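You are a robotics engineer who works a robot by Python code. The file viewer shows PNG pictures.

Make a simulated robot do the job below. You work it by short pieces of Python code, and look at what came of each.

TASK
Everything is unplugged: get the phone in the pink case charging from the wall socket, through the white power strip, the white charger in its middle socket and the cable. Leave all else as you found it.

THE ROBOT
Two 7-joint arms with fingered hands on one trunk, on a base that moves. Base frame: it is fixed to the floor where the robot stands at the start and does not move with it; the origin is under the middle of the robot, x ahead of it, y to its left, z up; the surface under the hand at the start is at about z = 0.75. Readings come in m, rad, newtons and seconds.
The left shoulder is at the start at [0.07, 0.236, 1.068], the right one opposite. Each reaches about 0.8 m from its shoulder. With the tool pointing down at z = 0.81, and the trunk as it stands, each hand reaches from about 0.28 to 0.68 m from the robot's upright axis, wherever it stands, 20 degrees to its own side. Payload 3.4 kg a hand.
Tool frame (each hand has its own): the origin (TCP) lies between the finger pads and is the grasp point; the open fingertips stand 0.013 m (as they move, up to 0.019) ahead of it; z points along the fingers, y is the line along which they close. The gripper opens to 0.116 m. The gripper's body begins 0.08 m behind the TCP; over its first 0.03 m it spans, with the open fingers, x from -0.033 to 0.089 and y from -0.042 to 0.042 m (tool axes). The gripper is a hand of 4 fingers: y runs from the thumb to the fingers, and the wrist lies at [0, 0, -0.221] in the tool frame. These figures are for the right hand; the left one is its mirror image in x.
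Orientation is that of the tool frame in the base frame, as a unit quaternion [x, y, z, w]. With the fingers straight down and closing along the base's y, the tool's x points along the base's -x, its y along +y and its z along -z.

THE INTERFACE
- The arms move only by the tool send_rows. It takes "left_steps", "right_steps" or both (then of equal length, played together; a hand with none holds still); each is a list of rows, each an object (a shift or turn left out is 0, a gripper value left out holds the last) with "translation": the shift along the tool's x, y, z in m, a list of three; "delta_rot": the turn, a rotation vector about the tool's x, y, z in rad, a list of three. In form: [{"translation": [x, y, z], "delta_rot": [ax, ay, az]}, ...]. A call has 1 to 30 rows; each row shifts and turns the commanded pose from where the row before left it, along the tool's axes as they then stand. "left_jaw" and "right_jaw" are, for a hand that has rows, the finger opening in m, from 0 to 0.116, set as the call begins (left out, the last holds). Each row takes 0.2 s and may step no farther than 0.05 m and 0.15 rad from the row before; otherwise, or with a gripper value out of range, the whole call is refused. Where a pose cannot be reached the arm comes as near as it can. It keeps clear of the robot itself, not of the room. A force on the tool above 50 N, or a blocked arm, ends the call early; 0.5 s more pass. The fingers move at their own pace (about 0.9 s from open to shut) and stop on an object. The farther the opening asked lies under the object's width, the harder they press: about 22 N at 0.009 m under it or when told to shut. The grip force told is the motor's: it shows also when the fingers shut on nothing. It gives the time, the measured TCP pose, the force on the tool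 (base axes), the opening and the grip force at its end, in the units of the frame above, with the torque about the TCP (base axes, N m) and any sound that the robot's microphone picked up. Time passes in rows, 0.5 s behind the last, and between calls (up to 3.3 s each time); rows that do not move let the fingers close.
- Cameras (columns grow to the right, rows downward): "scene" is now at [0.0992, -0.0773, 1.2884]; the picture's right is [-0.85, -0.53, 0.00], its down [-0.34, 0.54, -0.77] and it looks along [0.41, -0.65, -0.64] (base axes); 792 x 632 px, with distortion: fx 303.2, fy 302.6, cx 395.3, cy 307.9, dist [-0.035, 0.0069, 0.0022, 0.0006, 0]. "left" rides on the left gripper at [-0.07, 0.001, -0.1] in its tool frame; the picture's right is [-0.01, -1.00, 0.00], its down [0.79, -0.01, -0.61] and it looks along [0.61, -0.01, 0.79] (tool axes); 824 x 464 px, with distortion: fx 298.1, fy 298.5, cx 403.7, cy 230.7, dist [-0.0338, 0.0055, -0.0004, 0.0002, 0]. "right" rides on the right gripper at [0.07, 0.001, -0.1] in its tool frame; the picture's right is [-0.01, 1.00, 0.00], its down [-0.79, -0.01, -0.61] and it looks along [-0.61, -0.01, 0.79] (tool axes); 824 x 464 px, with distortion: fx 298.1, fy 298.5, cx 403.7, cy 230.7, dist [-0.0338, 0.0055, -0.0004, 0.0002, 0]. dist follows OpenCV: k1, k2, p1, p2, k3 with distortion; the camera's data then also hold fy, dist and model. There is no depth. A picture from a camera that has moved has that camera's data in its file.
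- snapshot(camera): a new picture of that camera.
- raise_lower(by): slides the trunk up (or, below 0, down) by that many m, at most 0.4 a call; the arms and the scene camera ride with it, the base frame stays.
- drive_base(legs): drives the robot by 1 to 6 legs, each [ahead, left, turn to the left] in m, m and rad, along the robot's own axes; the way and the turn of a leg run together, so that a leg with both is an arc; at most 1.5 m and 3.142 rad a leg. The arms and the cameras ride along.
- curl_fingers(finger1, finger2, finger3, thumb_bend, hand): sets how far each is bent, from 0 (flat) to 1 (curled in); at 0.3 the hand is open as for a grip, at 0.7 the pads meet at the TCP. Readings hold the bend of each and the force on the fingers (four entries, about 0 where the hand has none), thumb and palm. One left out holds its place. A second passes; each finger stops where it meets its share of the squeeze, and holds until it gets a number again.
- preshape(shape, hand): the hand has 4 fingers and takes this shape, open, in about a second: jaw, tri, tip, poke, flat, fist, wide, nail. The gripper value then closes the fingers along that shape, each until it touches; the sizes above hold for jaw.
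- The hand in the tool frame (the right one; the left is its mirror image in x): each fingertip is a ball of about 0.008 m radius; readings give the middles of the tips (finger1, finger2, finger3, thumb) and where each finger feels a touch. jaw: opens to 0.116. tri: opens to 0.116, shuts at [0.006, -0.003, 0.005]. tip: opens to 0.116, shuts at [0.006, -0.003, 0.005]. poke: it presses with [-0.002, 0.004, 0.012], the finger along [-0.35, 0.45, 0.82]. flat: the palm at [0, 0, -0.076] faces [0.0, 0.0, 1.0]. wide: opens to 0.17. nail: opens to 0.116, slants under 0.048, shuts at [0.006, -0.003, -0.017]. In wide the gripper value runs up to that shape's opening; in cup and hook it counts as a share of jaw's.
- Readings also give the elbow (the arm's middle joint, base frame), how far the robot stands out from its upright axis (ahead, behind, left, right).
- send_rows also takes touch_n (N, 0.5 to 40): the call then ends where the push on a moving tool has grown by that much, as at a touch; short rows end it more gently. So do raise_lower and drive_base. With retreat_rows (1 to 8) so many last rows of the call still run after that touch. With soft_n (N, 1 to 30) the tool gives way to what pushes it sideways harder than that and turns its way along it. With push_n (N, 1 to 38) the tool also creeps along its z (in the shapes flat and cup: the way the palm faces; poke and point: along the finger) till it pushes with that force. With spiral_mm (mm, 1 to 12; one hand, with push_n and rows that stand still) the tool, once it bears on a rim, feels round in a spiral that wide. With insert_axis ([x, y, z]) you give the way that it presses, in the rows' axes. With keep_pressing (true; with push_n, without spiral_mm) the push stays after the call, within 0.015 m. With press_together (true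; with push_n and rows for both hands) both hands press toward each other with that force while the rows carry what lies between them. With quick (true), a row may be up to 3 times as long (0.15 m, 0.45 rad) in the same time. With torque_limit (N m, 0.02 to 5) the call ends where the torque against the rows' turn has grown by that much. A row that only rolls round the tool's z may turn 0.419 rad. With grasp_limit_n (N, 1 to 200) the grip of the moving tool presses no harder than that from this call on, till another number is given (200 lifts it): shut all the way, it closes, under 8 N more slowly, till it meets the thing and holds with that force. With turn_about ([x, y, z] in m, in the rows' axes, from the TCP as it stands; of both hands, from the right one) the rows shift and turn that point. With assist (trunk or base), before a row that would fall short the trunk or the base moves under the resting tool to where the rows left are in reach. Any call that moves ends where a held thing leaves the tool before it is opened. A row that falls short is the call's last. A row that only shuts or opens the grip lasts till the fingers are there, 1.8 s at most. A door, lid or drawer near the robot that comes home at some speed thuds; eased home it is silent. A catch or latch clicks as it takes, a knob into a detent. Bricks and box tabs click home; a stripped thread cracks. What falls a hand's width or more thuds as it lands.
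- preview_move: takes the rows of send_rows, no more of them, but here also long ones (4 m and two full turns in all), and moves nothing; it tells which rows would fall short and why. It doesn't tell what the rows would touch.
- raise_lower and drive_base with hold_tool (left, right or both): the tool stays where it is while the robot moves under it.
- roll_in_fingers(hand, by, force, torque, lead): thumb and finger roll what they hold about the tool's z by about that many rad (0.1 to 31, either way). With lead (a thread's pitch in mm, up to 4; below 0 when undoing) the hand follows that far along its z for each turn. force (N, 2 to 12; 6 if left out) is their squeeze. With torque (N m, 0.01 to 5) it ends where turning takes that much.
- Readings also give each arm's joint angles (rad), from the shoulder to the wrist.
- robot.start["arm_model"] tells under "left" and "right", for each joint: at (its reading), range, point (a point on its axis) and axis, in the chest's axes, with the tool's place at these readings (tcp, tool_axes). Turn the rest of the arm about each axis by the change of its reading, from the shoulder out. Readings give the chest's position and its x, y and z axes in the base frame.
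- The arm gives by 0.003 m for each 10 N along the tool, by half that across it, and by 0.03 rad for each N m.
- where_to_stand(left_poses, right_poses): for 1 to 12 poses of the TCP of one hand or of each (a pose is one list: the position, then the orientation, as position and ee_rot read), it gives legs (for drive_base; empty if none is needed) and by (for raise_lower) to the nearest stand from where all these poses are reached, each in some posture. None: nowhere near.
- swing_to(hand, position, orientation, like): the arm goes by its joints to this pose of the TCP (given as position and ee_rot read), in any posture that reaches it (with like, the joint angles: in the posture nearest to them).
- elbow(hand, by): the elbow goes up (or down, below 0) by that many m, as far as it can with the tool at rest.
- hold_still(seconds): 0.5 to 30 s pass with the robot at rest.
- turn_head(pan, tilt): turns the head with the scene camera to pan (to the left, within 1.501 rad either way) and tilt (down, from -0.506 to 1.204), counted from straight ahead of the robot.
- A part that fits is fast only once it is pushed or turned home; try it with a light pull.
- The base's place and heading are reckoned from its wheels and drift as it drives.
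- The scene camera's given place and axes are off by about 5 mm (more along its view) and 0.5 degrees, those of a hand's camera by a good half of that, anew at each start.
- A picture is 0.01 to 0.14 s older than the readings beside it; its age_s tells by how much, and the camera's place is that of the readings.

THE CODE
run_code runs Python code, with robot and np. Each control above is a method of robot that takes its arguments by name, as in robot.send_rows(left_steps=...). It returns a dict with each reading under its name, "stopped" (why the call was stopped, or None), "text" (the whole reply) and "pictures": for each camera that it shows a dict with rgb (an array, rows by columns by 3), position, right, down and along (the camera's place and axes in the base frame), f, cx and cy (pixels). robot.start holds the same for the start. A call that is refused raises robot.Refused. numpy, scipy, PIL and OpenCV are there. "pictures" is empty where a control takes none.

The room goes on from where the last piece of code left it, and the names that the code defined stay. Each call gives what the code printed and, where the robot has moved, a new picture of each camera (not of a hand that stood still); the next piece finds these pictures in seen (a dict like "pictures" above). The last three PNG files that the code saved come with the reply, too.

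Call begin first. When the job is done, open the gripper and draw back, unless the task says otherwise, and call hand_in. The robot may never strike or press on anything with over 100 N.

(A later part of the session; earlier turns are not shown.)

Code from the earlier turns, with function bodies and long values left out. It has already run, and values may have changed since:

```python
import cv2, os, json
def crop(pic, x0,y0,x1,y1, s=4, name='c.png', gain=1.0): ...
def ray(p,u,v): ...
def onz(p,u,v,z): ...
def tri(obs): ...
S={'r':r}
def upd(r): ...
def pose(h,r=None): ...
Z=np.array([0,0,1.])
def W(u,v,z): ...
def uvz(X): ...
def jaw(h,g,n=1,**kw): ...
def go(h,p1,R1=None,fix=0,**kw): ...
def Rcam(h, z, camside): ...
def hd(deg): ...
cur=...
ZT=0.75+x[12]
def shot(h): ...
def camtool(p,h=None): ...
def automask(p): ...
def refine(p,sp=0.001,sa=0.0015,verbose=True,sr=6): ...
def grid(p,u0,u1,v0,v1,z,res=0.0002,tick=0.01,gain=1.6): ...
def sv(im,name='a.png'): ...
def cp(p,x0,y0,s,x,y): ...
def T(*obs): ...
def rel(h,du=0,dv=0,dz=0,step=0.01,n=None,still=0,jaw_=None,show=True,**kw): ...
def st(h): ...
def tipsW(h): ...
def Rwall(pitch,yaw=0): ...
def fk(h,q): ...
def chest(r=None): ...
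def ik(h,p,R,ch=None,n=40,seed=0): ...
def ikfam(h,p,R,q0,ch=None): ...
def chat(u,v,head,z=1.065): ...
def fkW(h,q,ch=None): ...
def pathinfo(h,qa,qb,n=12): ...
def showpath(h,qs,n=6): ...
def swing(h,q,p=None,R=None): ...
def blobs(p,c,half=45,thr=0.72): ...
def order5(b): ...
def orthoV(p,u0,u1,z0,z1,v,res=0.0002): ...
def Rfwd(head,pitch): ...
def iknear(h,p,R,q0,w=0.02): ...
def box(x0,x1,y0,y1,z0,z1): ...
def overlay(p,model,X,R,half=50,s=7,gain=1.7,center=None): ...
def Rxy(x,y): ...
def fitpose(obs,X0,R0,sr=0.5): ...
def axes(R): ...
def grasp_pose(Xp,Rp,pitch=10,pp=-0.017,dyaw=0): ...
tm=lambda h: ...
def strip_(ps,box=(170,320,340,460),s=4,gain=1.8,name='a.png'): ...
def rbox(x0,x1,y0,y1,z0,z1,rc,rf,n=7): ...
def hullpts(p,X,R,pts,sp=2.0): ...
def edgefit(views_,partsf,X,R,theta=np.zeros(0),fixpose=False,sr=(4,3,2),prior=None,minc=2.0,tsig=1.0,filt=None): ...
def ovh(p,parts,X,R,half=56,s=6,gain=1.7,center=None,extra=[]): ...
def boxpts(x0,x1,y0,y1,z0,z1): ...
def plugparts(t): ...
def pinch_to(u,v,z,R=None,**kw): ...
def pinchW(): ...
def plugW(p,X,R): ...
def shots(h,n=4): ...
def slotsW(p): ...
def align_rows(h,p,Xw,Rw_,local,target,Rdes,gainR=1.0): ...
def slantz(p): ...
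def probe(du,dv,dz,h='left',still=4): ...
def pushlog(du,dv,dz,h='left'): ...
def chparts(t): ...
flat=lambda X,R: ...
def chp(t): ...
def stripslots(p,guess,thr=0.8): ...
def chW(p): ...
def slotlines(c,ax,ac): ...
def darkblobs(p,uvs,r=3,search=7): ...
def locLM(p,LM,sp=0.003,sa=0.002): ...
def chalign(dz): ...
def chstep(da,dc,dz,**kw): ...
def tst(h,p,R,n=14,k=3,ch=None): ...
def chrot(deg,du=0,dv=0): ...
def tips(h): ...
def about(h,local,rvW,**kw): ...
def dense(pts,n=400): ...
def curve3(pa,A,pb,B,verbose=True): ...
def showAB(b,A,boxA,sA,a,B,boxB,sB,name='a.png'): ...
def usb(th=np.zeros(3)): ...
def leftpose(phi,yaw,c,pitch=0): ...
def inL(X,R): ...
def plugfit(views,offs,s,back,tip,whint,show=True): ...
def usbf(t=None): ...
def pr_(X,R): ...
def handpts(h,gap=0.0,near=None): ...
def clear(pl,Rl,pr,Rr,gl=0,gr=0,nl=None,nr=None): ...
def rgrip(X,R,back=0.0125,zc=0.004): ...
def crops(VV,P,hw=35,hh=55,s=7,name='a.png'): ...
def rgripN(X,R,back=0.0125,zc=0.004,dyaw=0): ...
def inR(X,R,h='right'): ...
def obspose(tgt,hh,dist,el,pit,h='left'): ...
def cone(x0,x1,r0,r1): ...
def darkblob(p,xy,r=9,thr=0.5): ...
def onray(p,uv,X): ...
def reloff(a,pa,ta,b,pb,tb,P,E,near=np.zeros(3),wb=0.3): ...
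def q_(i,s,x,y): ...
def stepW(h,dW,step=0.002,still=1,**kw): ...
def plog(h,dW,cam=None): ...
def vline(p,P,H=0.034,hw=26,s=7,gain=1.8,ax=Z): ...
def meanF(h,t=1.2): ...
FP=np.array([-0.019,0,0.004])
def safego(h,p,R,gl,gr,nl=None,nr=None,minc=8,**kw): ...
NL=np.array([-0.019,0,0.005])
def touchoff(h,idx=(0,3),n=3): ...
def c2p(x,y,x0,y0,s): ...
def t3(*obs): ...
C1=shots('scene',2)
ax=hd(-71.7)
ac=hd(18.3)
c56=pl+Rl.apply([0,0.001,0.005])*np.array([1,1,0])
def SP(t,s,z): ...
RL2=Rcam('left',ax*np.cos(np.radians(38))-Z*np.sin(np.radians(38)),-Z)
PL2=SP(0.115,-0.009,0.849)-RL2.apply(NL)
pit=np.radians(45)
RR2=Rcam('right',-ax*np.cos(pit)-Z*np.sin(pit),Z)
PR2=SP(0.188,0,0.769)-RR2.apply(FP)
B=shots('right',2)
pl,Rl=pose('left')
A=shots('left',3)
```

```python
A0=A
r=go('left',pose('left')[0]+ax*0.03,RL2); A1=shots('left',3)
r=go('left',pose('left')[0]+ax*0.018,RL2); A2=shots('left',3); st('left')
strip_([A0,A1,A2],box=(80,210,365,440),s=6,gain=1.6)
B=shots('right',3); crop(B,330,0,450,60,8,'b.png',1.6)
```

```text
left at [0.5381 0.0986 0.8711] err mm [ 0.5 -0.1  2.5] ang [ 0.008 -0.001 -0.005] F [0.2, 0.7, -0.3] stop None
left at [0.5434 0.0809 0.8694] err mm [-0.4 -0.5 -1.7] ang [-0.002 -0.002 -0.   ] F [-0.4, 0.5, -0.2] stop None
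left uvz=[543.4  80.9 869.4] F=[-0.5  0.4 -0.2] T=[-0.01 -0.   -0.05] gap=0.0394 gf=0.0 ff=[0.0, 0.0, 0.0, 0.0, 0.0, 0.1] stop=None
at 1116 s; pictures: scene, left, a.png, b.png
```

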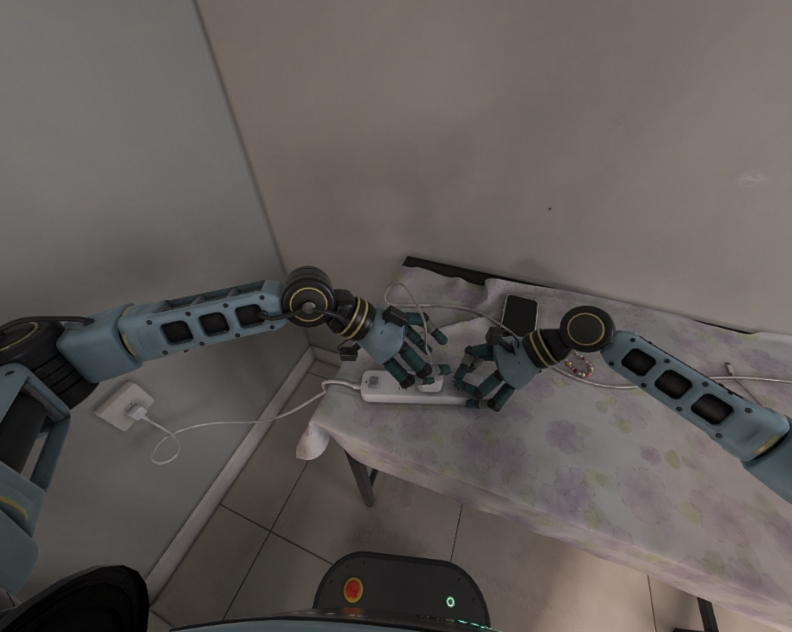

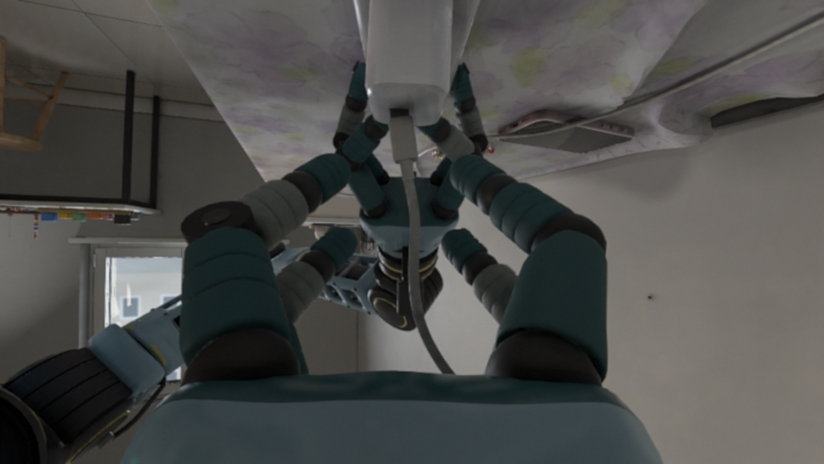

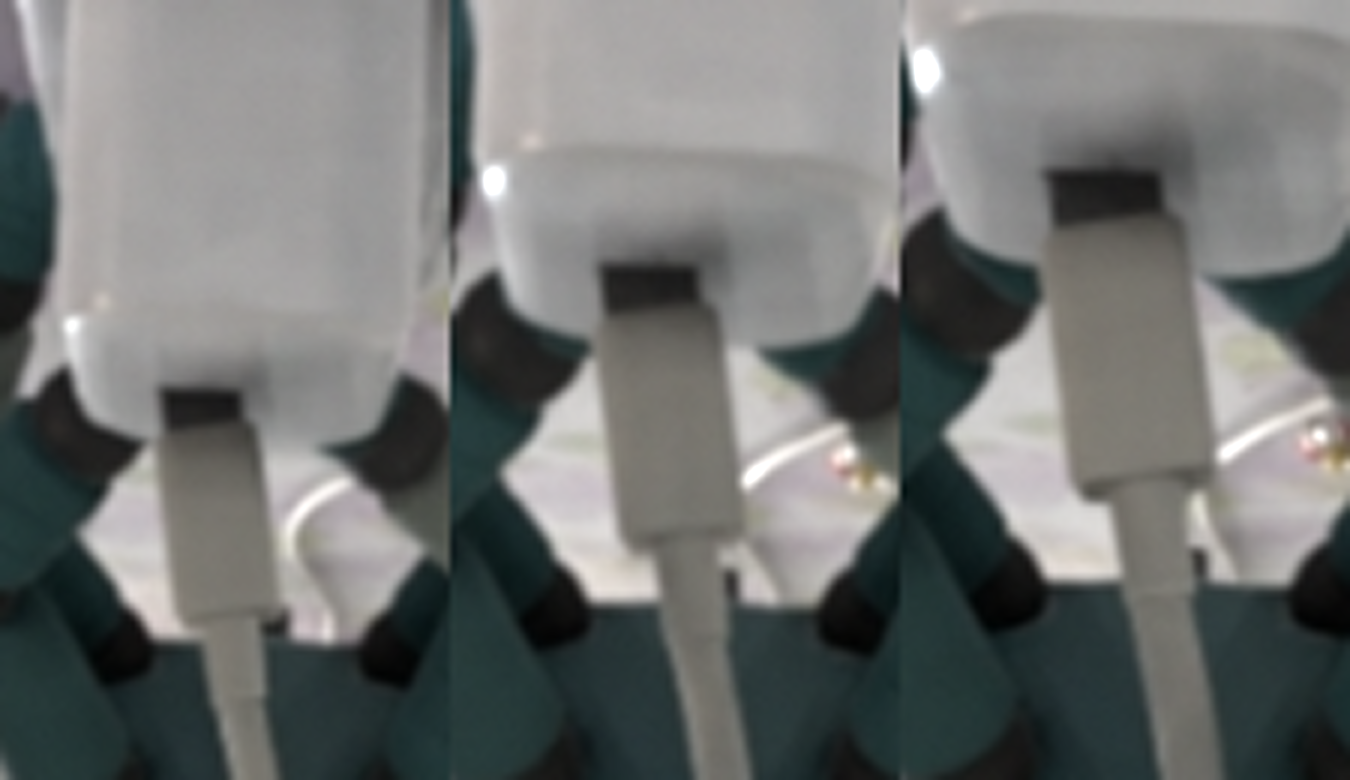

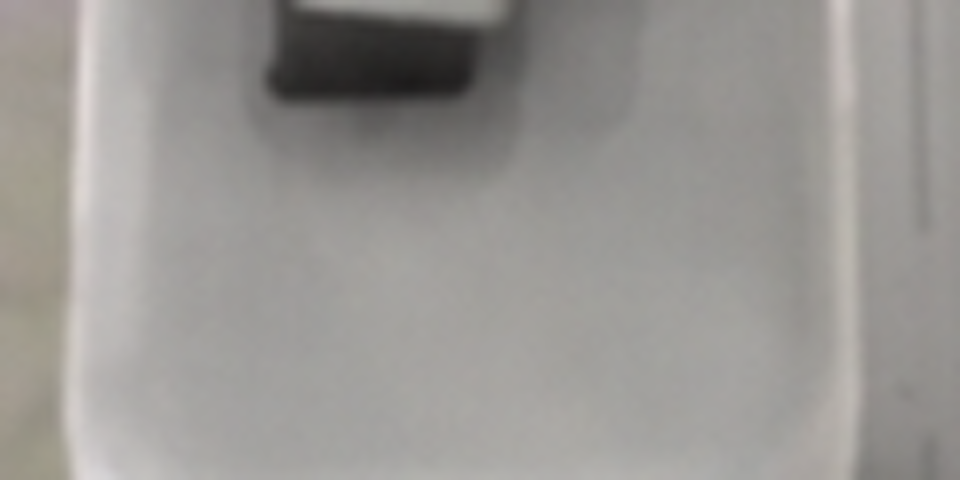

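```python
def ts(X): return np.round([(X-c56)@ax*1000+56,(X-c56)@ac*1000,X[2]*1000],1)
obs=[(A0,)+c2p(201,388,365,80,6),(A1,)+c2p(649-450,264,365,80,6),(A2,)+c2p(1103-900,171,365,80,6)]
X,e=tri(obs); print('port near edge',ts(X),e)
for o in obs: print(ts(onz(*o,0.8226)))
print('right cam far edge',ts(onz(B,*c2p(370,100,330,0,8),0.8226)))
X2,e=tri(obs+[(B,)+c2p(370,85,330,0,8)]); print(ts(X2),e)
obs2=[(A0,)+c2p(228,615,365,80,6),(A1,)+c2p(682-450,535,365,80,6),(A2,)+c2p(1145-900,474,365,80,6)]
X3,e=tri(obs2); print('top near edge',ts(X3),e)
pl,Rl=pose('left'); print('near pair',ts(pl+Rl.apply(NL)), [ts(pl+Rl.apply(t)) for t in np.array(S['r']['left_fingertips'])[[0,3]]])
def onplane(p,x,y,X0,n):
    o,d=ray(p,x,y); return o+d*((X0-o)@n)/(d@n)
for nm,(x,y) in dict(portL=(1045-900,171),portR=(1160-900,171),botL=(1046-900,228),botR=(1183-900,213),topL=(1078-900,485),topR=(1213-900,467),rel=(1162-900,595),cab=(1190-900,770)).items():
    print(nm,ts(onplane(A2,*c2p(x,y,365,80,6),X,ax)))
```

```text
port near edge [112.2  -9.4 825.1] [array([0.1, 0.8]), array([ 0.5, -2.2]), array([-0.7,  1.5])]
[118.9  -9.6 822.6]
[121.7  -9.8 822.6]
[116.5  -9.2 822.6]
right cam far edge [112.8  -7.9 822.6]
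[113.8  -9.  824.5] [array([0.9, 0.5]), array([ 1.4, -2.2]), array([0.3, 1.6]), array([-4.1, -0.2])]
top near edge [102.9  -6.5 848.7] [array([0.3, 1.1]), array([ 0.8, -2.8]), array([-1.3,  1.7])]
near pair [108.6  -7.  851.4] [array([108.8, -34.9, 851.7]), array([108.8,  21. , 851.6])]
portL [112.2 -13.2 824.5]
portR [112.2  -5.2 824.4]
botL [112.2 -13.  828.5]
botR [112.2  -3.5 827.3]
topL [112.2 -10.5 846.4]
topR [112.2  -1.2 845. ]
rel [112.2  -4.6 853.9]
cab [112.2  -2.5 865.9]
at 1116 s; pictures: none, as the robot has not moved
```

```python
r=stepW('left',ax*0.008+ac*0.001+0.0005*Z,step=0.003); 
A3=shots('left',3)
r=jaw('left',0.012,2,grasp_limit_n=4)
A4=shots('left',3)
r=jaw('left',0.0,4,grasp_limit_n=4); st('left'); tips('left'); d=touchoff('left',n=2)
A5=shots('left',3); pl,Rl=pose('left'); print(ts(pl+Rl.apply(NL)))
strip_([A3,A4,A5],box=(70,200,365,435),s=5,gain=1.7)
```

```text
left uvz=[546.1  73.6 869.9] F=[ 0.2 -0.2  1. ] T=[-0.02  0.01 -0.05] gap=0.0003 gf=2.7 ff=[2.3, 0.1, 0.0, 0.1, 2.5, 0.0] stop=None
     left_touch : [[-0.0233, 0.006, 0.0064], None, None, [-0.0219, -0.0019, 0.0025]]
left jaw [0.69, 0.71, 0.7, 0.7] [[-18.8, 9.3, 4.4], [19.0, 5.6, 6.4], [19.5, -7.0, 5.7], [-19.5, -7.5, 5.2]] gf 2.7 [2.3, 0.1, 0.0, 0.1, 2.5, 0.0]
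touch off tool [-3.1  0.5  0.4] along -1.6 z -2.7
[116.4  -6.6 851.8]
at 1127 s; pictures: scene, left, a.png
```

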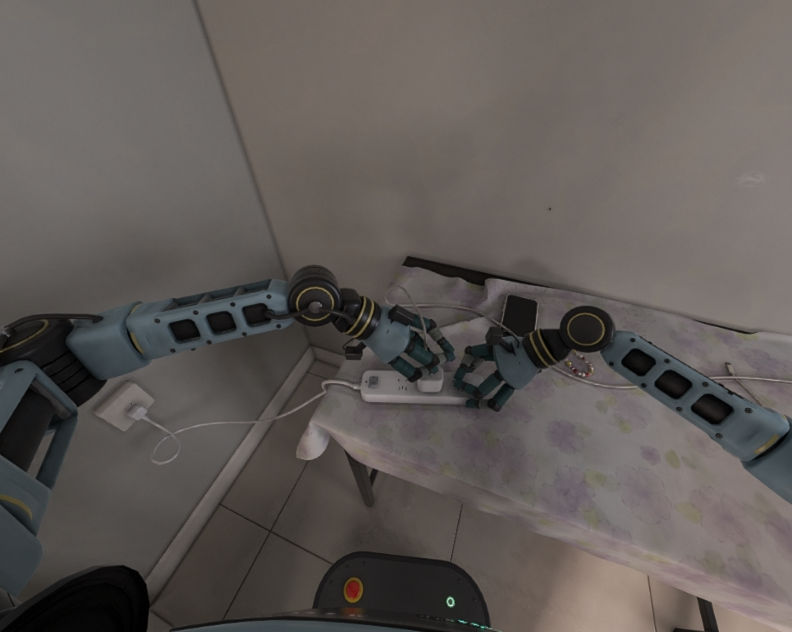

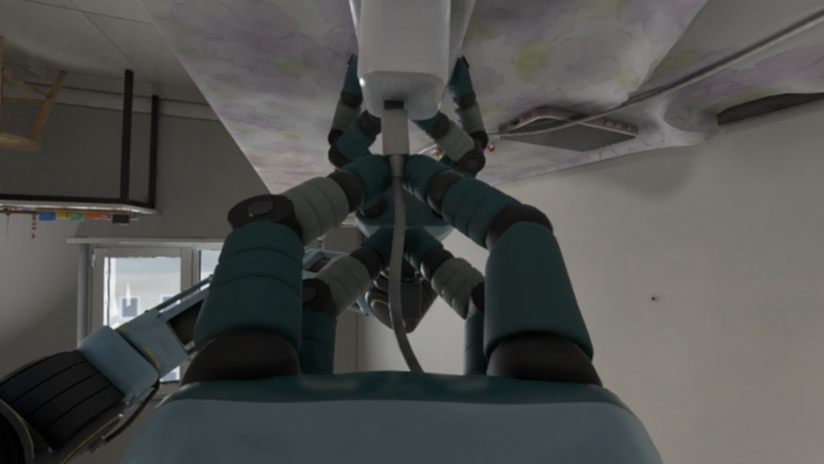

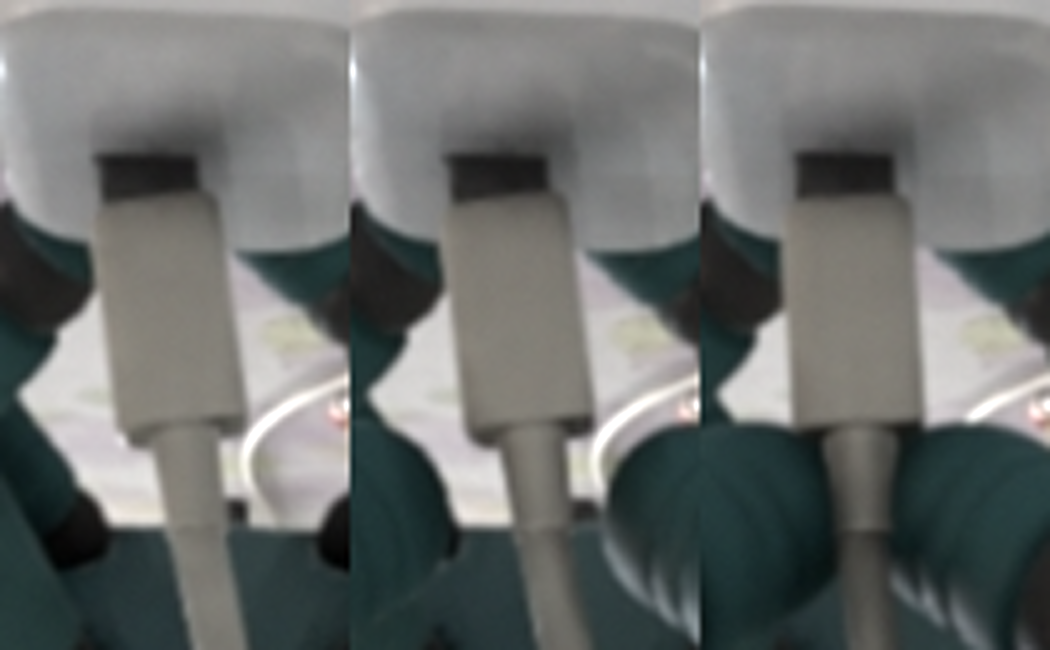

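```python
def prof(p,x0,x1,y0,y1):
    g=p['rgb'][y0:y1,x0:x1].mean((1,2)); return g
def edge1(g,lo,hi,sign):
    d=np.gradient(cv2.GaussianBlur(g.reshape(-1,1).astype(np.float32),(0,0),0.6).ravel())*sign
    k=lo+np.argmax(d[lo:hi]); a,b,c_=d[k-1:k+2]; return k+0.5*(a-c_)/(a-2*b+c_)
def plugm(p):
    im=p['rgb'].mean(2); 
    # dark gap
    sub=im[85:125,375:415]; sm=cv2.blur(sub,(15,5)); y,x=np.unravel_index(sm[3:-3,8:-8].argmin(),sm[3:-3,8:-8].shape); y+=88;x+=383
    g=im[:,x-5:x+6].mean(1); yp=edge1(g,y-8,y,-1); yb=edge1(g,y,y+9,1)
    h=im[y-1:y+2].mean(0); xl=edge1(h,x-14,x-5,-1); xr=edge1(h,x+5,x+14,1)
    red=p['rgb'][...,0]
    yy=int(yb+44); h2=red[yy-1:yy+1].mean(0)
    g2=(red[:,x-8:x-5].mean(1)+red[:,x+10:x+13].mean(1))/2; yt=edge1(g2,int(yb+38),int(yb+54),-1)
    return np.round([ (xl+xr)/2,xr-xl,yp,yb-yp,yt-yp],2)
r=jaw('left',0.0,2,grasp_limit_n=8)
r=stepW('left',-ac*0.001,step=0.001,still=2)
As=[]
for dt in (0,-1.2,-1.2,-1.2,1.2,1.2,1.2,1.2,1.2):
    if dt: stepW('left',ax*dt/1000,step=0.001,still=1)
    r=upd(robot.hold_still(seconds=0.8)); F=np.array(r['left_mean force']); pl,Rl=pose('left')
    t=r['left_touch']; ft=np.array(r['left_fingertips'])
    try: o=Rl.apply(np.mean([np.array(t[i])-ft[i] for i in (0,3)],0))@ax*1000
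    except Exception: o=np.nan
    a=shots('left',2); As.append(a)
    print(dt,ts(pl+Rl.apply(NL)),'F',np.round([F@ax,F@ac,F[2]],1),'off',round(o,1),r['left_finger forces'][0],r['left_finger forces'][4],plugm(a))
    if abs(F@ax)>2.5 or np.isnan(o): break
strip_([As[0],As[min(3,len(As)-1)],As[-1]],box=(70,200,365,435),s=5,gain=1.7)
```

```text
0 [116.3  -5.4 850.7] F [1.2 0.1 2.1] off -2.9 5.4 5.6 [395.25  19.43 100.53   8.4   53.37]
-1.2 [115.7  -5.8 851.2] F [1.7 0.2 0.6] off -2.6 3.0 2.8 [395.52  19.25 100.58   8.53  52.69]
-1.2 [115.   -5.8 851.1] F [2.5 0.1 1.8] off -2.3 6.4 6.2 [396.52  19.21 101.88   8.08  52.06]
at 1139 s; pictures: scene, a.png
```

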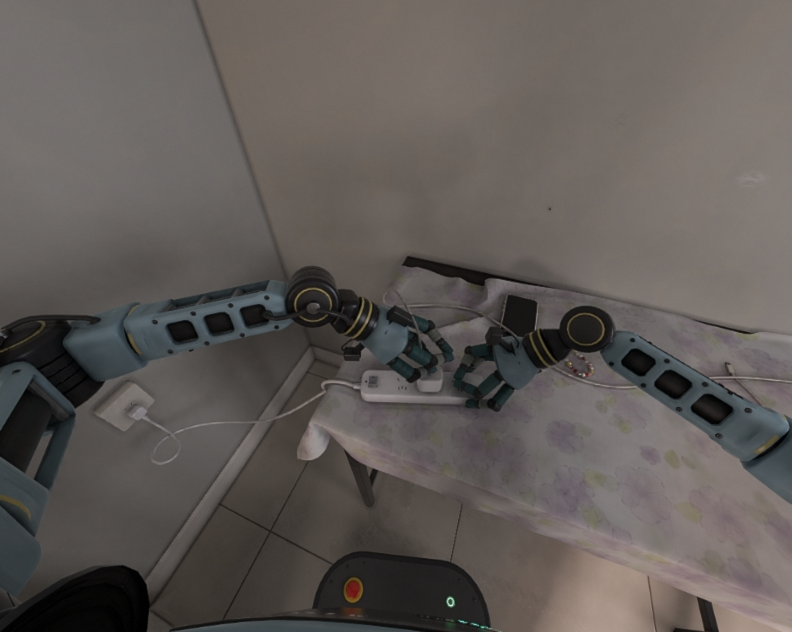

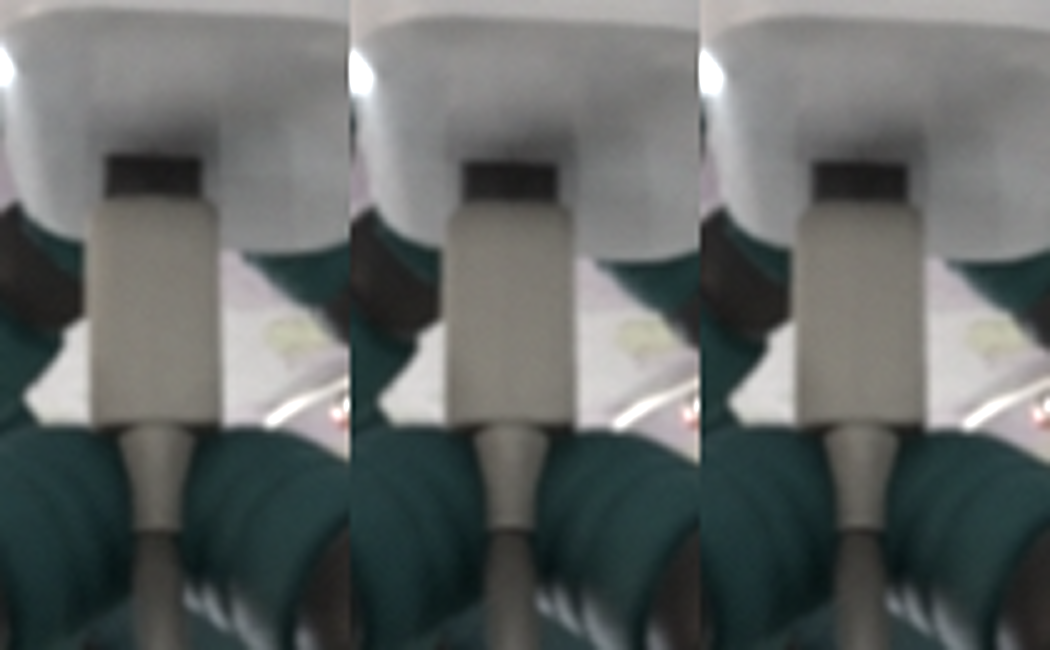

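```python
def rd(tag=''):
    r=upd(robot.hold_still(seconds=0.8)); F=np.array(r['left_mean force']); pl,Rl=pose('left')
    t=r['left_touch']; ft=np.array(r['left_fingertips'])
    try: o=Rl.apply(np.mean([np.array(t[i])-ft[i] for i in (0,3)],0))*1000; o=np.round([o@ax,o[2]],1)
    except Exception: o=np.array([np.nan,np.nan])
    a=shots('left',2); As.append(a)
    print(tag,ts(pl+Rl.apply(NL)),'F',np.round([F@ax,F@ac,F[2]],1),'off',o,r['left_finger forces'][0],r['left_finger forces'][4],'y',ft[[0,3],1]*1000,plugm(a))
    return F,o
As=[]
r=jaw('left',0.012,2,grasp_limit_n=4); rd('open')
pl,Rl=pose('left'); cur=ts(pl+Rl.apply(NL))
stepW('left',ax*(111.5-cur[0])/1000+ac*(-6.5-cur[1])/1000+Z*(851.8-cur[2])/1000,step=0.002,still=1); rd('moved')
r=jaw('left',0.0,4,grasp_limit_n=4); rd('shut')
strip_(As,box=(70,200,365,435),s=5,gain=1.7)
```

```text
Traceback (most recent call last):
  File "code226", line 10, in <module>
    r=jaw('left',0.012,2,grasp_limit_n=4); rd('open')
                                           ~~^^^^^^^^
  File "code226", line 3, in rd
    t=r['left_touch']; ft=np.array(r['left_fingertips'])
      ~^^^^^^^^^^^^^^
KeyError: 'left_touch'
at 1144 s; pictures: scene, left
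```

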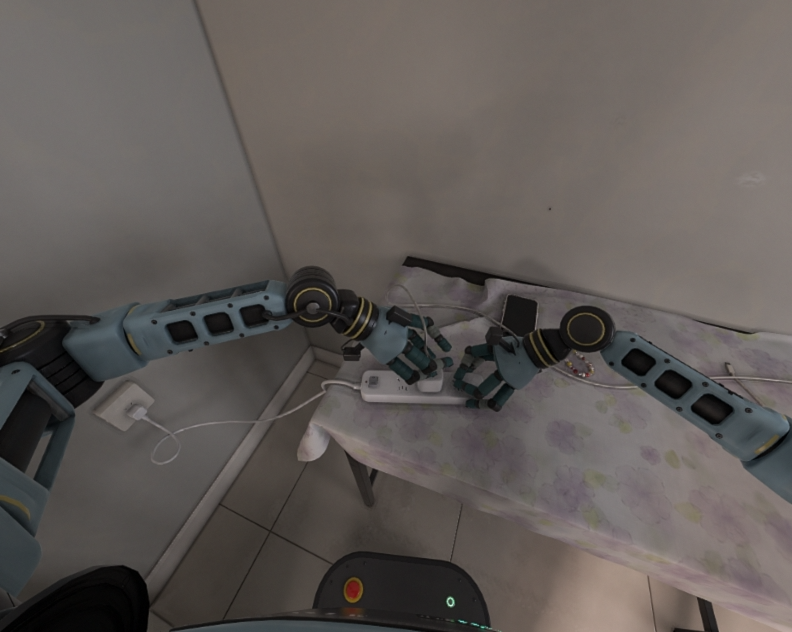

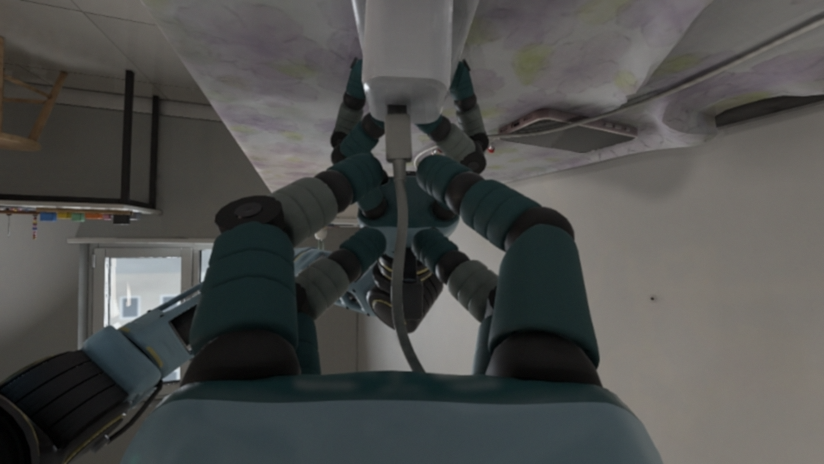

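```python
def rd(tag=''):
    r=upd(robot.hold_still(seconds=0.8)); F=np.array(r['left_mean force']); pl,Rl=pose('left')
    t=r.get('left_touch'); ft=np.array(r['left_fingertips'])
    try: o=Rl.apply(np.mean([np.array(t[i])-ft[i] for i in (0,3)],0))*1000; o=np.round([o@ax,o[2]],1)
    except Exception: o=np.array([np.nan,np.nan])
    a=shots('left',2); As.append(a)
    print(tag,ts(pl+Rl.apply(NL)),'F',np.round([F@ax,F@ac,F[2]],1),'off',o,r['left_finger forces'][0],r['left_finger forces'][4],'y',ft[[0,3],1]*1000,plugm(a))
    return F,o
As=[]
rd('open')
pl,Rl=pose('left'); cur=ts(pl+Rl.apply(NL))
stepW('left',ax*(112-cur[0])/1000+ac*(-6.0-cur[1])/1000+Z*(851.8-cur[2])/1000,step=0.002,still=1); rd('moved')
r=jaw('left',0.0,4,grasp_limit_n=4); rd('shut')
strip_(As,box=(70,200,365,435),s=5,gain=1.7)
```

```text
open [112.9  -7.  850.8] F [0.1 0.  0. ] off [nan nan] 0.1 0.0 y [ 14.5 -13.2] [396.4   19.15 104.33   9.36  53.53]
moved [112.3  -7.  851.3] F [ 0.1 -0.1 -0.1] off [nan nan] 0.0 0.0 y [ 14.5 -13.2] [396.5   19.05 103.98   9.48  53.5 ]
shut [112.6  -5.9 851.1] F [ 0.6 -0.1  2.1] off [-0.7 -2.3] 4.4 4.0 y [ 9.2 -7.9] [397.21  18.91 102.99   9.41  52.84]
at 1153 s; pictures: scene, left, a.png
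```

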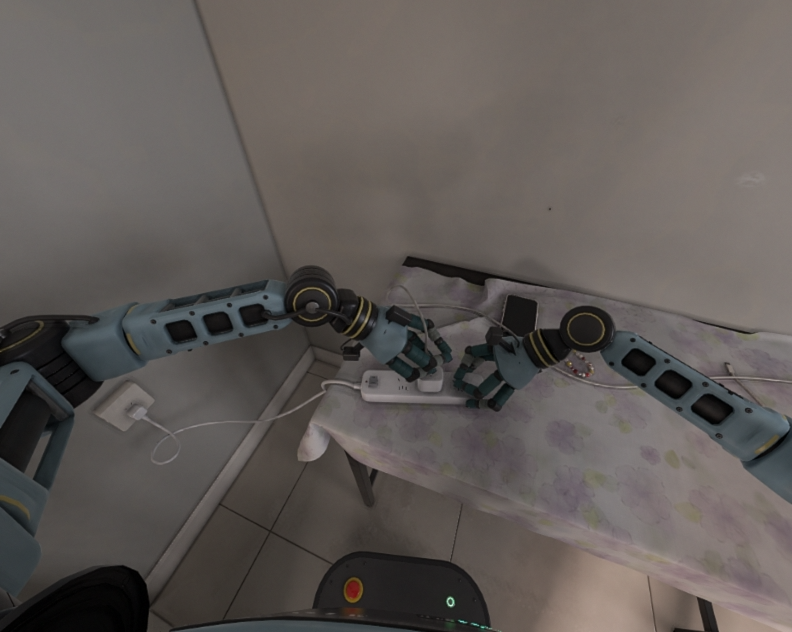

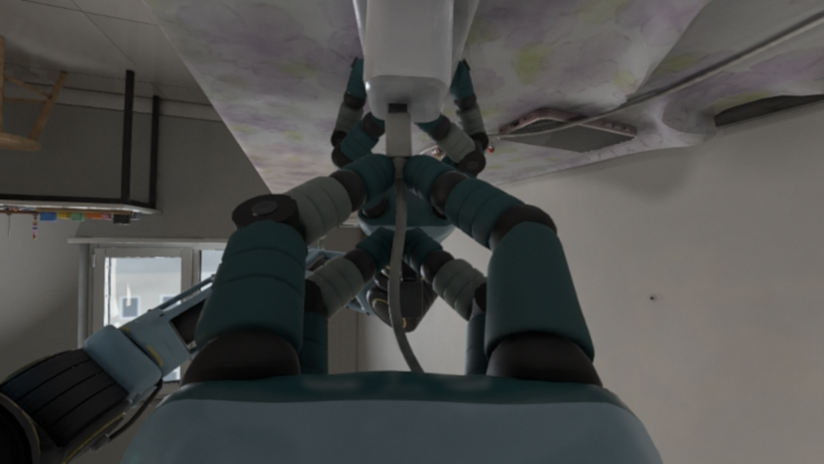

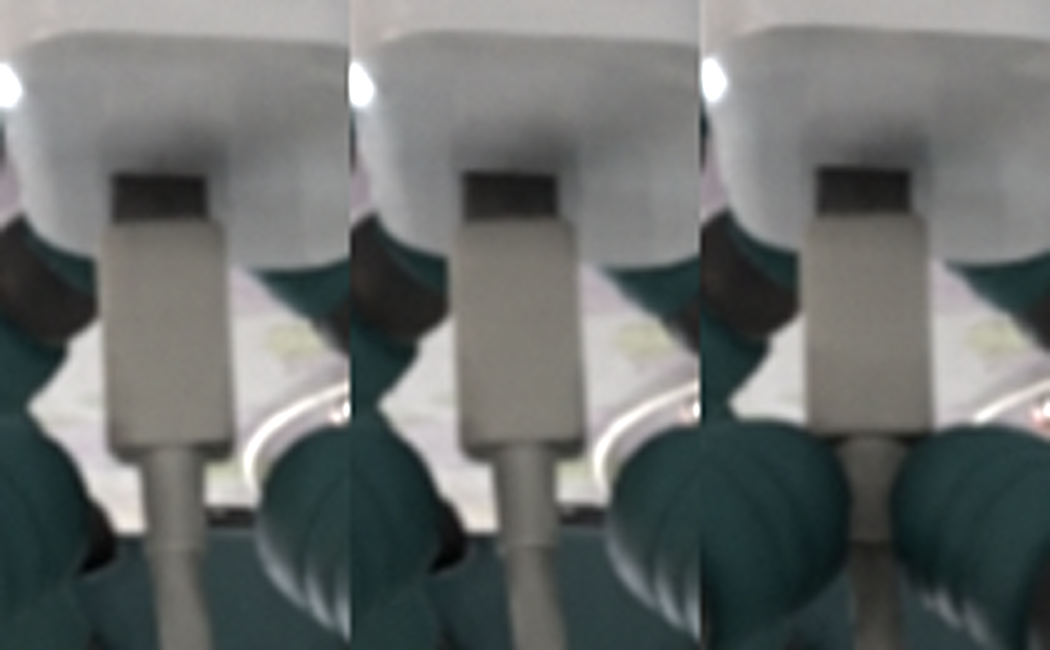

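```python
As=[]
for dt in (1.2,1.2,1.2):
    stepW('left',ax*dt/1000,step=0.001,still=1); F,o=rd(dt)
    if F@ax<-1.2 or np.isnan(o[0]): break
strip_(As,box=(70,200,365,435),s=5,gain=1.7)
```

```text
1.2 [113.7  -6.4 851. ] F [-0.3  0.1  1.6] off [-0.8 -2.3] 4.0 3.1 y [ 9.2 -7.9] [396.14  19.02 101.68   9.76  53.9 ]
1.2 [114.7  -5.8 851.1] F [-0.5 -0.1  2.3] off [-0.6 -2.3] 4.4 3.6 y [ 9.2 -7.9] [396.27  19.29 100.42  10.62  55.2 ]
1.2 [115.6  -6.4 852.1] F [-0.3 -0.2  1.3] off [-0.5 -2. ] 4.2 3.6 y [ 9.2 -7.9] [396.28  19.56  98.77  11.08  56.85]
at 1163 s; pictures: scene, left, a.png
```

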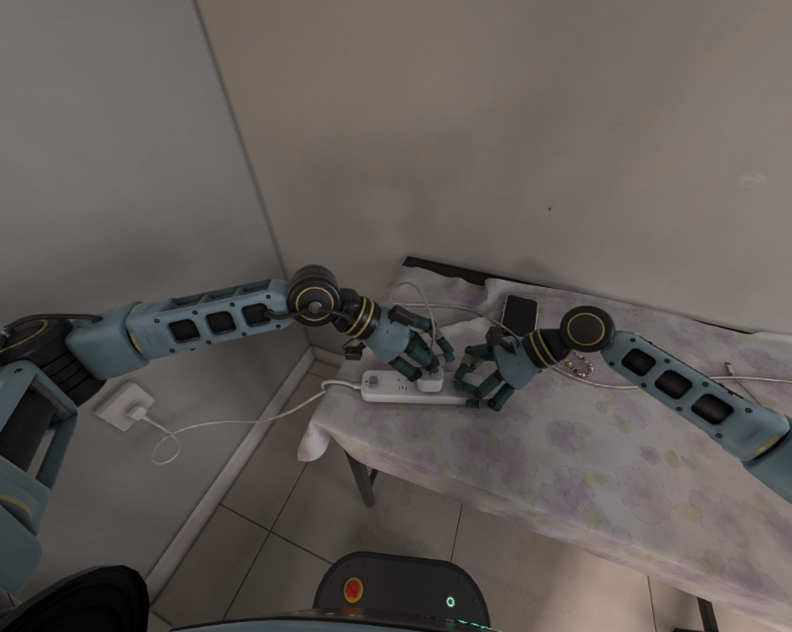

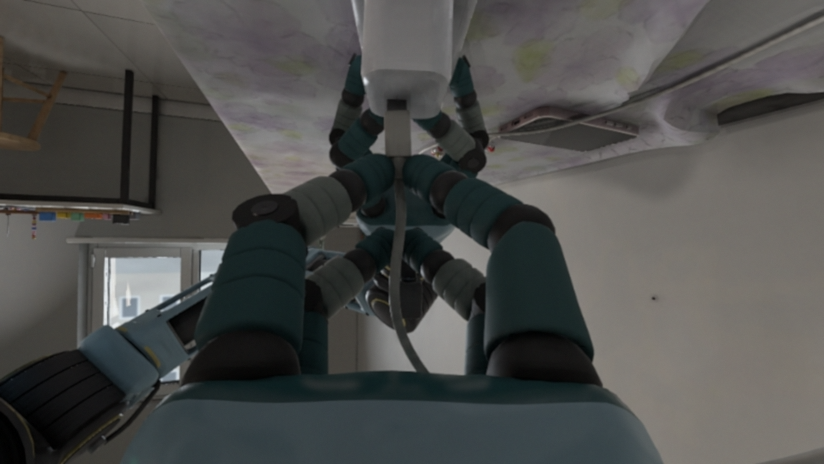

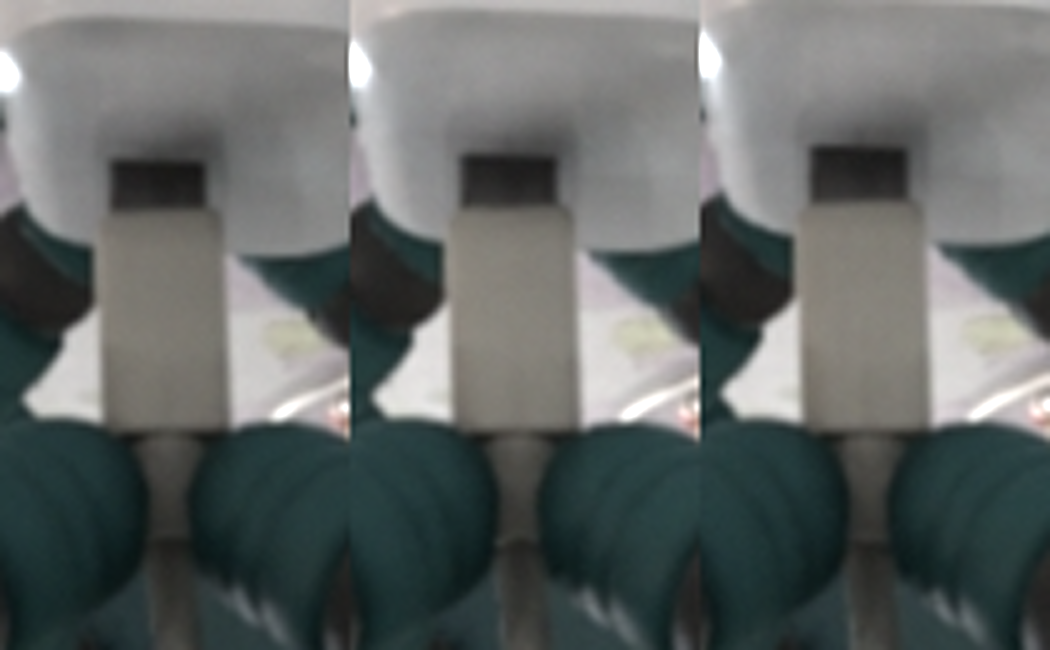

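```python
As=[]
stepW('left',-ax*0.0018-ac*0.0003,step=0.001,still=1); F,o=rd('mid')
def q(tag,r):
    F=np.array(r.get('left_mean force',r['left_force'])); pl,Rl=pose('left'); t=r.get('left_touch'); ft=np.array(r['left_fingertips'])
    try: o=Rl.apply(np.mean([np.array(t[i])-ft[i] for i in (0,3)],0))*1000; o=np.round([o@ax,o[2]],1)
    except Exception: o=np.array([np.nan,np.nan])
    cur=ts(pl+Rl.apply(NL)); Fr=np.array(r['right_force'])
    print(tag,cur,'F',np.round([F@ax,F@ac,F[2]],1),'off',o,r['left_finger forces'][0],r['left_finger forces'][4],'y',ft[[0,3],1]*1000,'R',np.round([Fr@ax,Fr@ac,Fr[2]],1),r['stopped'],r.get('heard',''))
    return np.array([F@ax,F@ac,F[2]]),o,cur
first=True; dlat=np.zeros(3)
for i in range(8):
    kw=dict(grasp_limit_n=18,jaw_=0.0) if first else {}
    r=stepW('left',-0.002*Z+dlat,step=0.0012,still=2,**kw); first=False
    F,o,cur=q(i,r)
    a=shot('left'); As.append(a); m=plugm(a); print('    ',m)
    if r.get('heard') or r['stopped'] or np.isnan(o[0]) or abs(o[0])>2.6 or F[2]>31 or abs(F[:2]).max()>4.5 or m[3]<3: break
    dlat=(ax*np.clip(F[0]*0.2+0.25,-0.7,0.7)+ac*np.clip(F[1]*0.2,-0.6,0.6))/1000
if F[2]>6:
    r=stepW('left',0.00025*(F[2]-4)*Z,step=0.003,still=2); q('back',r); As.append(shot('left'))
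strip_([As[k] for k in sorted(set([0,len(As)//2,len(As)-2,len(As)-1]))],box=(70,200,365,435),s=5,gain=1.7)
```

```text
mid [114.7  -5.7 853. ] F [-0.1  0.2 -0.6] off [-0.9 -1.5] 3.6 3.3 y [ 9.2 -7.9] [396.61  19.16  99.49  10.31  55.4 ]
0 [115.9  -5.4 851.7] F [-0.  -0.3  4.9] off [ 0.1 -0.7] 14.6 15.3 y [ 8.1 -6.8] R [ 2.4  0.8 -1.3] None 
     [398.05  19.38 101.89   9.74  54.  ]
1 [115.6  -5.5 851.2] F [ 0.3 -0.4  8.4] off [-0.6 -0.8] 16.0 16.7 y [ 8.1 -6.8] R [ 2.4 -0.5 -1.6] None 
     [399.74  18.95 103.74   9.18  52.2 ]
2 [115.6  -7.1 850.6] F [ 0.1 -0.5  9.8] off [-0.3 -0.8] 16.1 17.0 y [ 8.1 -6.8] R [ 3.8 -0.7 -2.1] None 
     [400.72  19.05 103.78   9.08  52.1 ]
3 [117.5  -5.9 848.4] F [ 3.3 -1.  12.5] off [-5.2 -1.9] 12.4 9.8 y [ 5.2 -5.4] R [-0.2  2.3 -1.5] None 
     [405.92  20.13 104.84   8.2   54.05]
back [116.2  -5.9 845.5] F [6.5 0.7 2.4] off [nan nan] 0.0 0.1 y [3.2 0.8] R [-3.8  0.1  0.8] None
at 1175 s; pictures: scene, left, a.png
```

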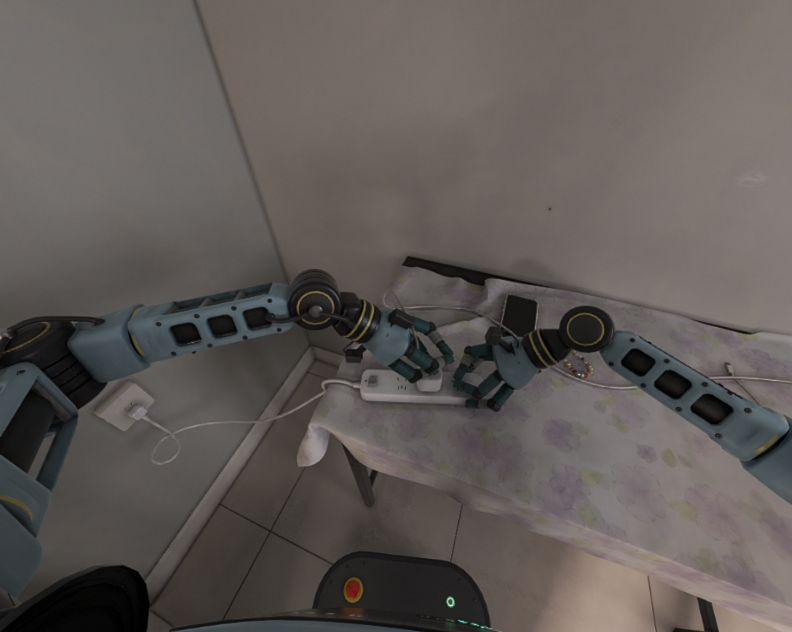

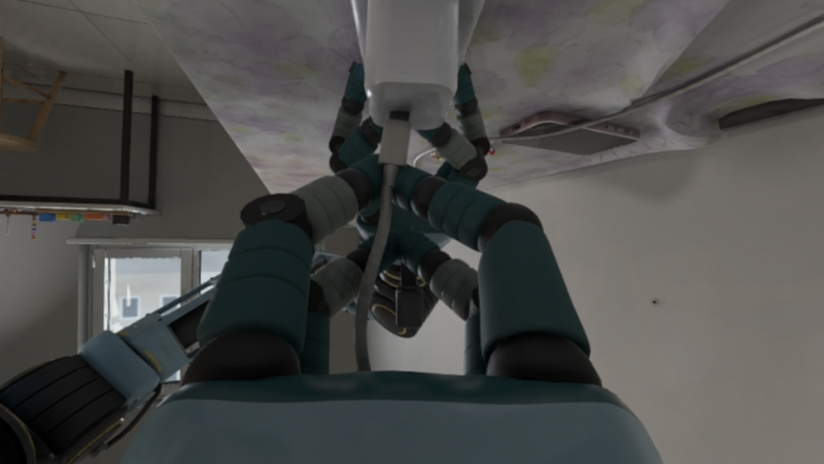

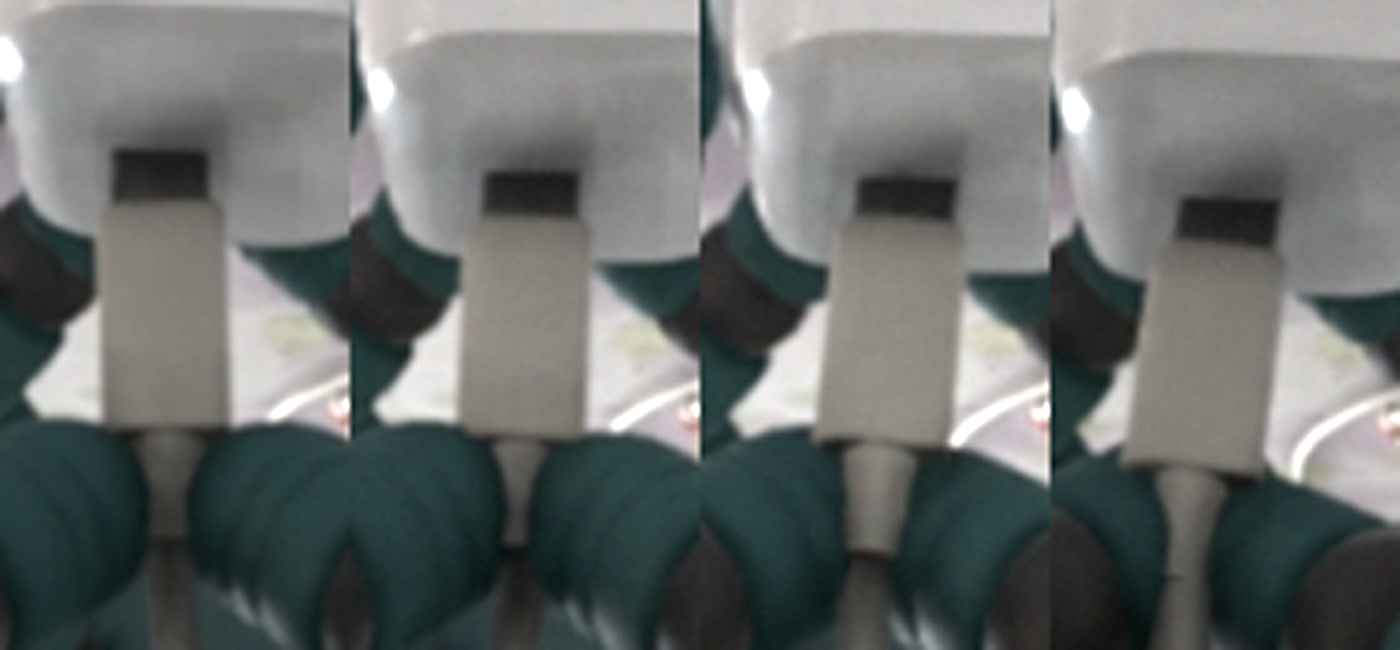

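```python
r=jaw('left',0.03,2); q('open',r)
r=stepW('left',-ax*0.02+0.006*Z,step=0.005); st('left'); st('right')
C2=shots('scene',3)
a=np.hstack([cv2.resize(p['rgb'][240:500,280:600],None,fx=2.2,fy=2.2,interpolation=cv2.INTER_CUBIC) for p in (C1,C2)]); sv(np.clip(a*1.4,0,255).astype(np.uint8),'a.png')
A=shots('left',3); print(plugm(A))
```

```text
open [116.2  -6.2 846. ] F [1.2 0.1 1. ] off [nan nan] 0.0 0.1 y [ 23.  -22.8] R [ 1.   0.  -1.4] None 
left uvz=[539.7  92.7 870.1] F=[ 0.4 -0.7  0.1] T=[0.   0.   0.04] gap=0.0311 gf=0.1 ff=[0.0, 0.0, 0.1, 0.0, 0.0, 0.1] stop=None
right uvz=[568.9  24.1 784.9] F=[ 0.2  0.1 -1.4] T=[-0.02  0.01 -0.02] gap=0.0324 gf=21.6 ff=[0.1, 20.2, 20.2, 0.0, 0.1, 0.0] stop=None
     right_touch : [None, [-0.0195, 0.0259, 0.0038], [-0.0193, -0.0278, 0.0037], None]
[401.48  16.86 117.48  10.08  55.65]
at 1185 s; pictures: scene, left, a.png
```

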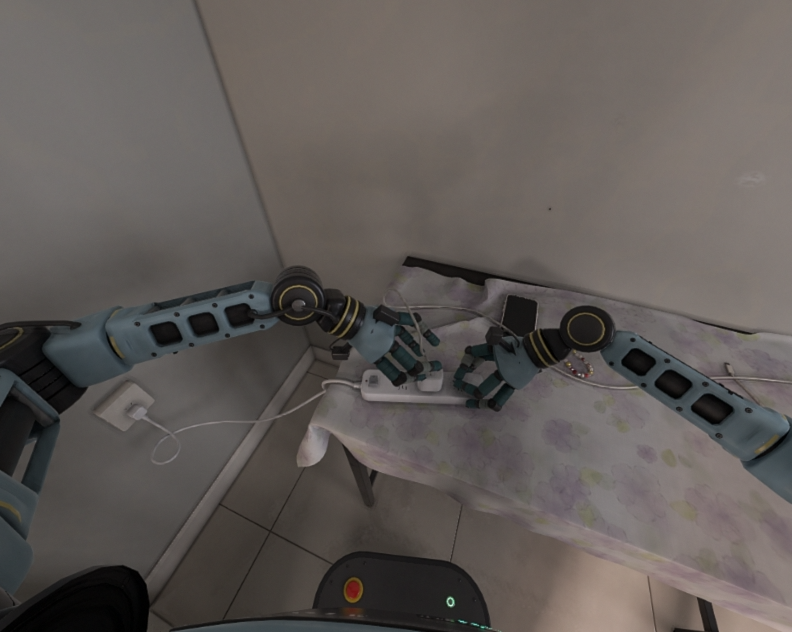

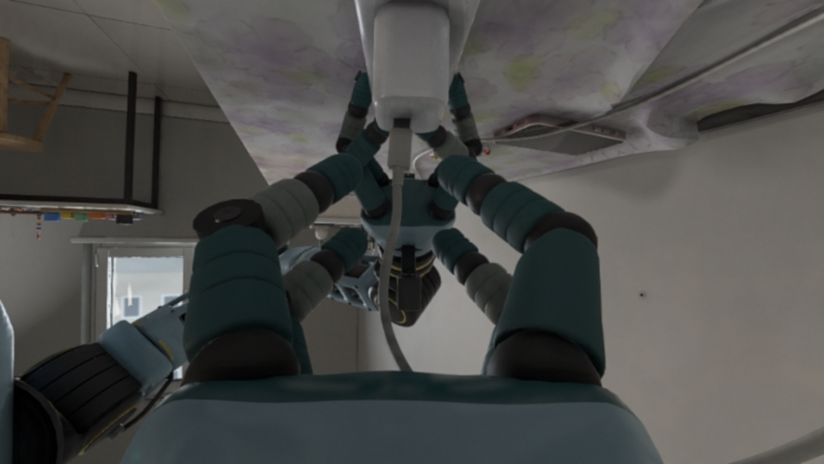

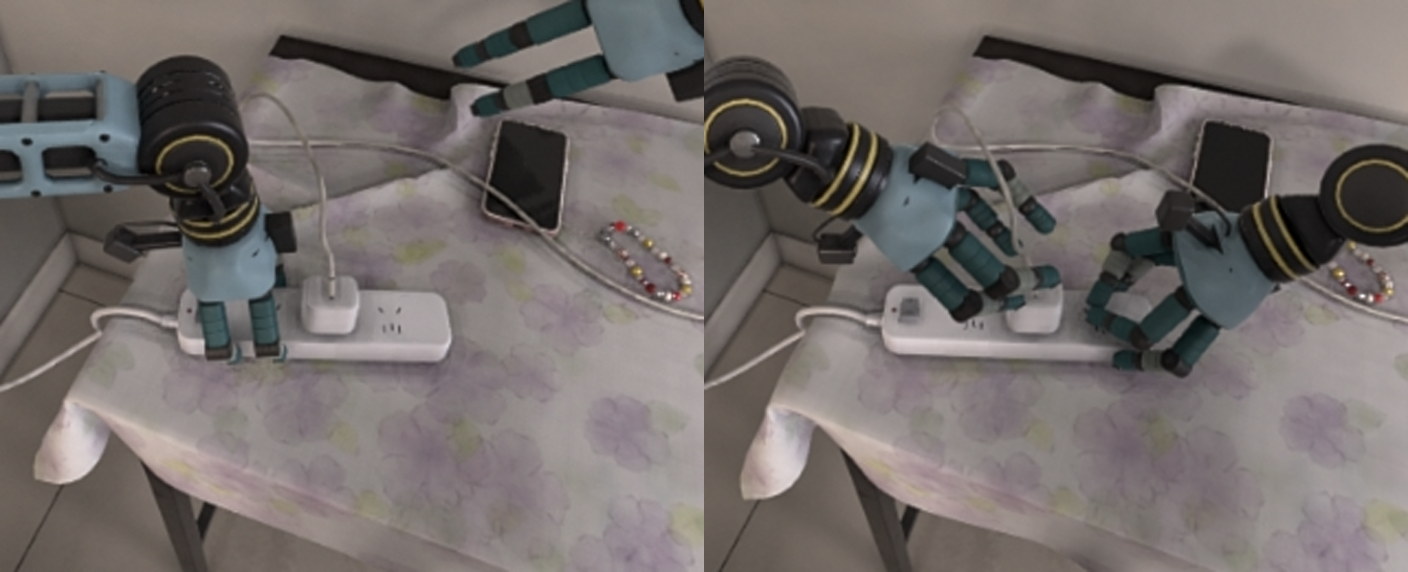

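```python
r=jaw('right',0.085,3); st('right')
r=go('right',pose('right')[0]+0.06*Z+ax*0.03)
r=go('left',pose('left')[0]-ax*0.05+0.02*Z-ac*0.01); st('left')
pr,Rr=pose('right')
R1=Rcam('right',hd(20)*np.cos(np.radians(55))-Z*np.sin(np.radians(55)),Z)
r=go('right',W(0.68,-0.10,0.97),R1)
B=shots('right',3); C1=shots('scene',3)
sv(grid(B,0.42,0.98,-0.35,0.30,ZT,res=0.0006,tick=0.05,gain=1.4),'a.png')
crop(C1,280,220,620,480,4,'b.png',1.4)
```

```text
right uvz=[568.8  24.3 785.1] F=[-0.  -0.4 -0.4] T=[-0.02 -0.01  0.02] gap=0.0843 gf=0.1 ff=[0.1, 0.1, 0.0, 0.0, 0.0, 0.0] stop=None
right at [ 0.5769 -0.0032  0.8449] err mm [-1.4  0.9 -0.2] ang [-0.003 -0.001  0.   ] F [0.0, -0.3, 0.0] stop None
left at [0.5137 0.1359 0.8902] err mm [-0.8 -1.1  0.1] ang [0. 0. 0.] F [-0.3, 0.1, 0.7] stop None
left uvz=[513.7 135.9 890.2] F=[-0.3  0.   0.7] T=[0.01 0.   0.  ] gap=0.0312 gf=0.1 ff=[0.0, 0.0, 0.0, 0.0, 0.1, 0.0] stop=None
right at [ 0.6816 -0.1017  0.9716] err mm [ 1.6 -1.7  1.6] ang [ 0.008 -0.005  0.004] F [0.5, -0.3, -0.5] stop None
at 1195 s; pictures: scene, right, left, a.png, b.png
```

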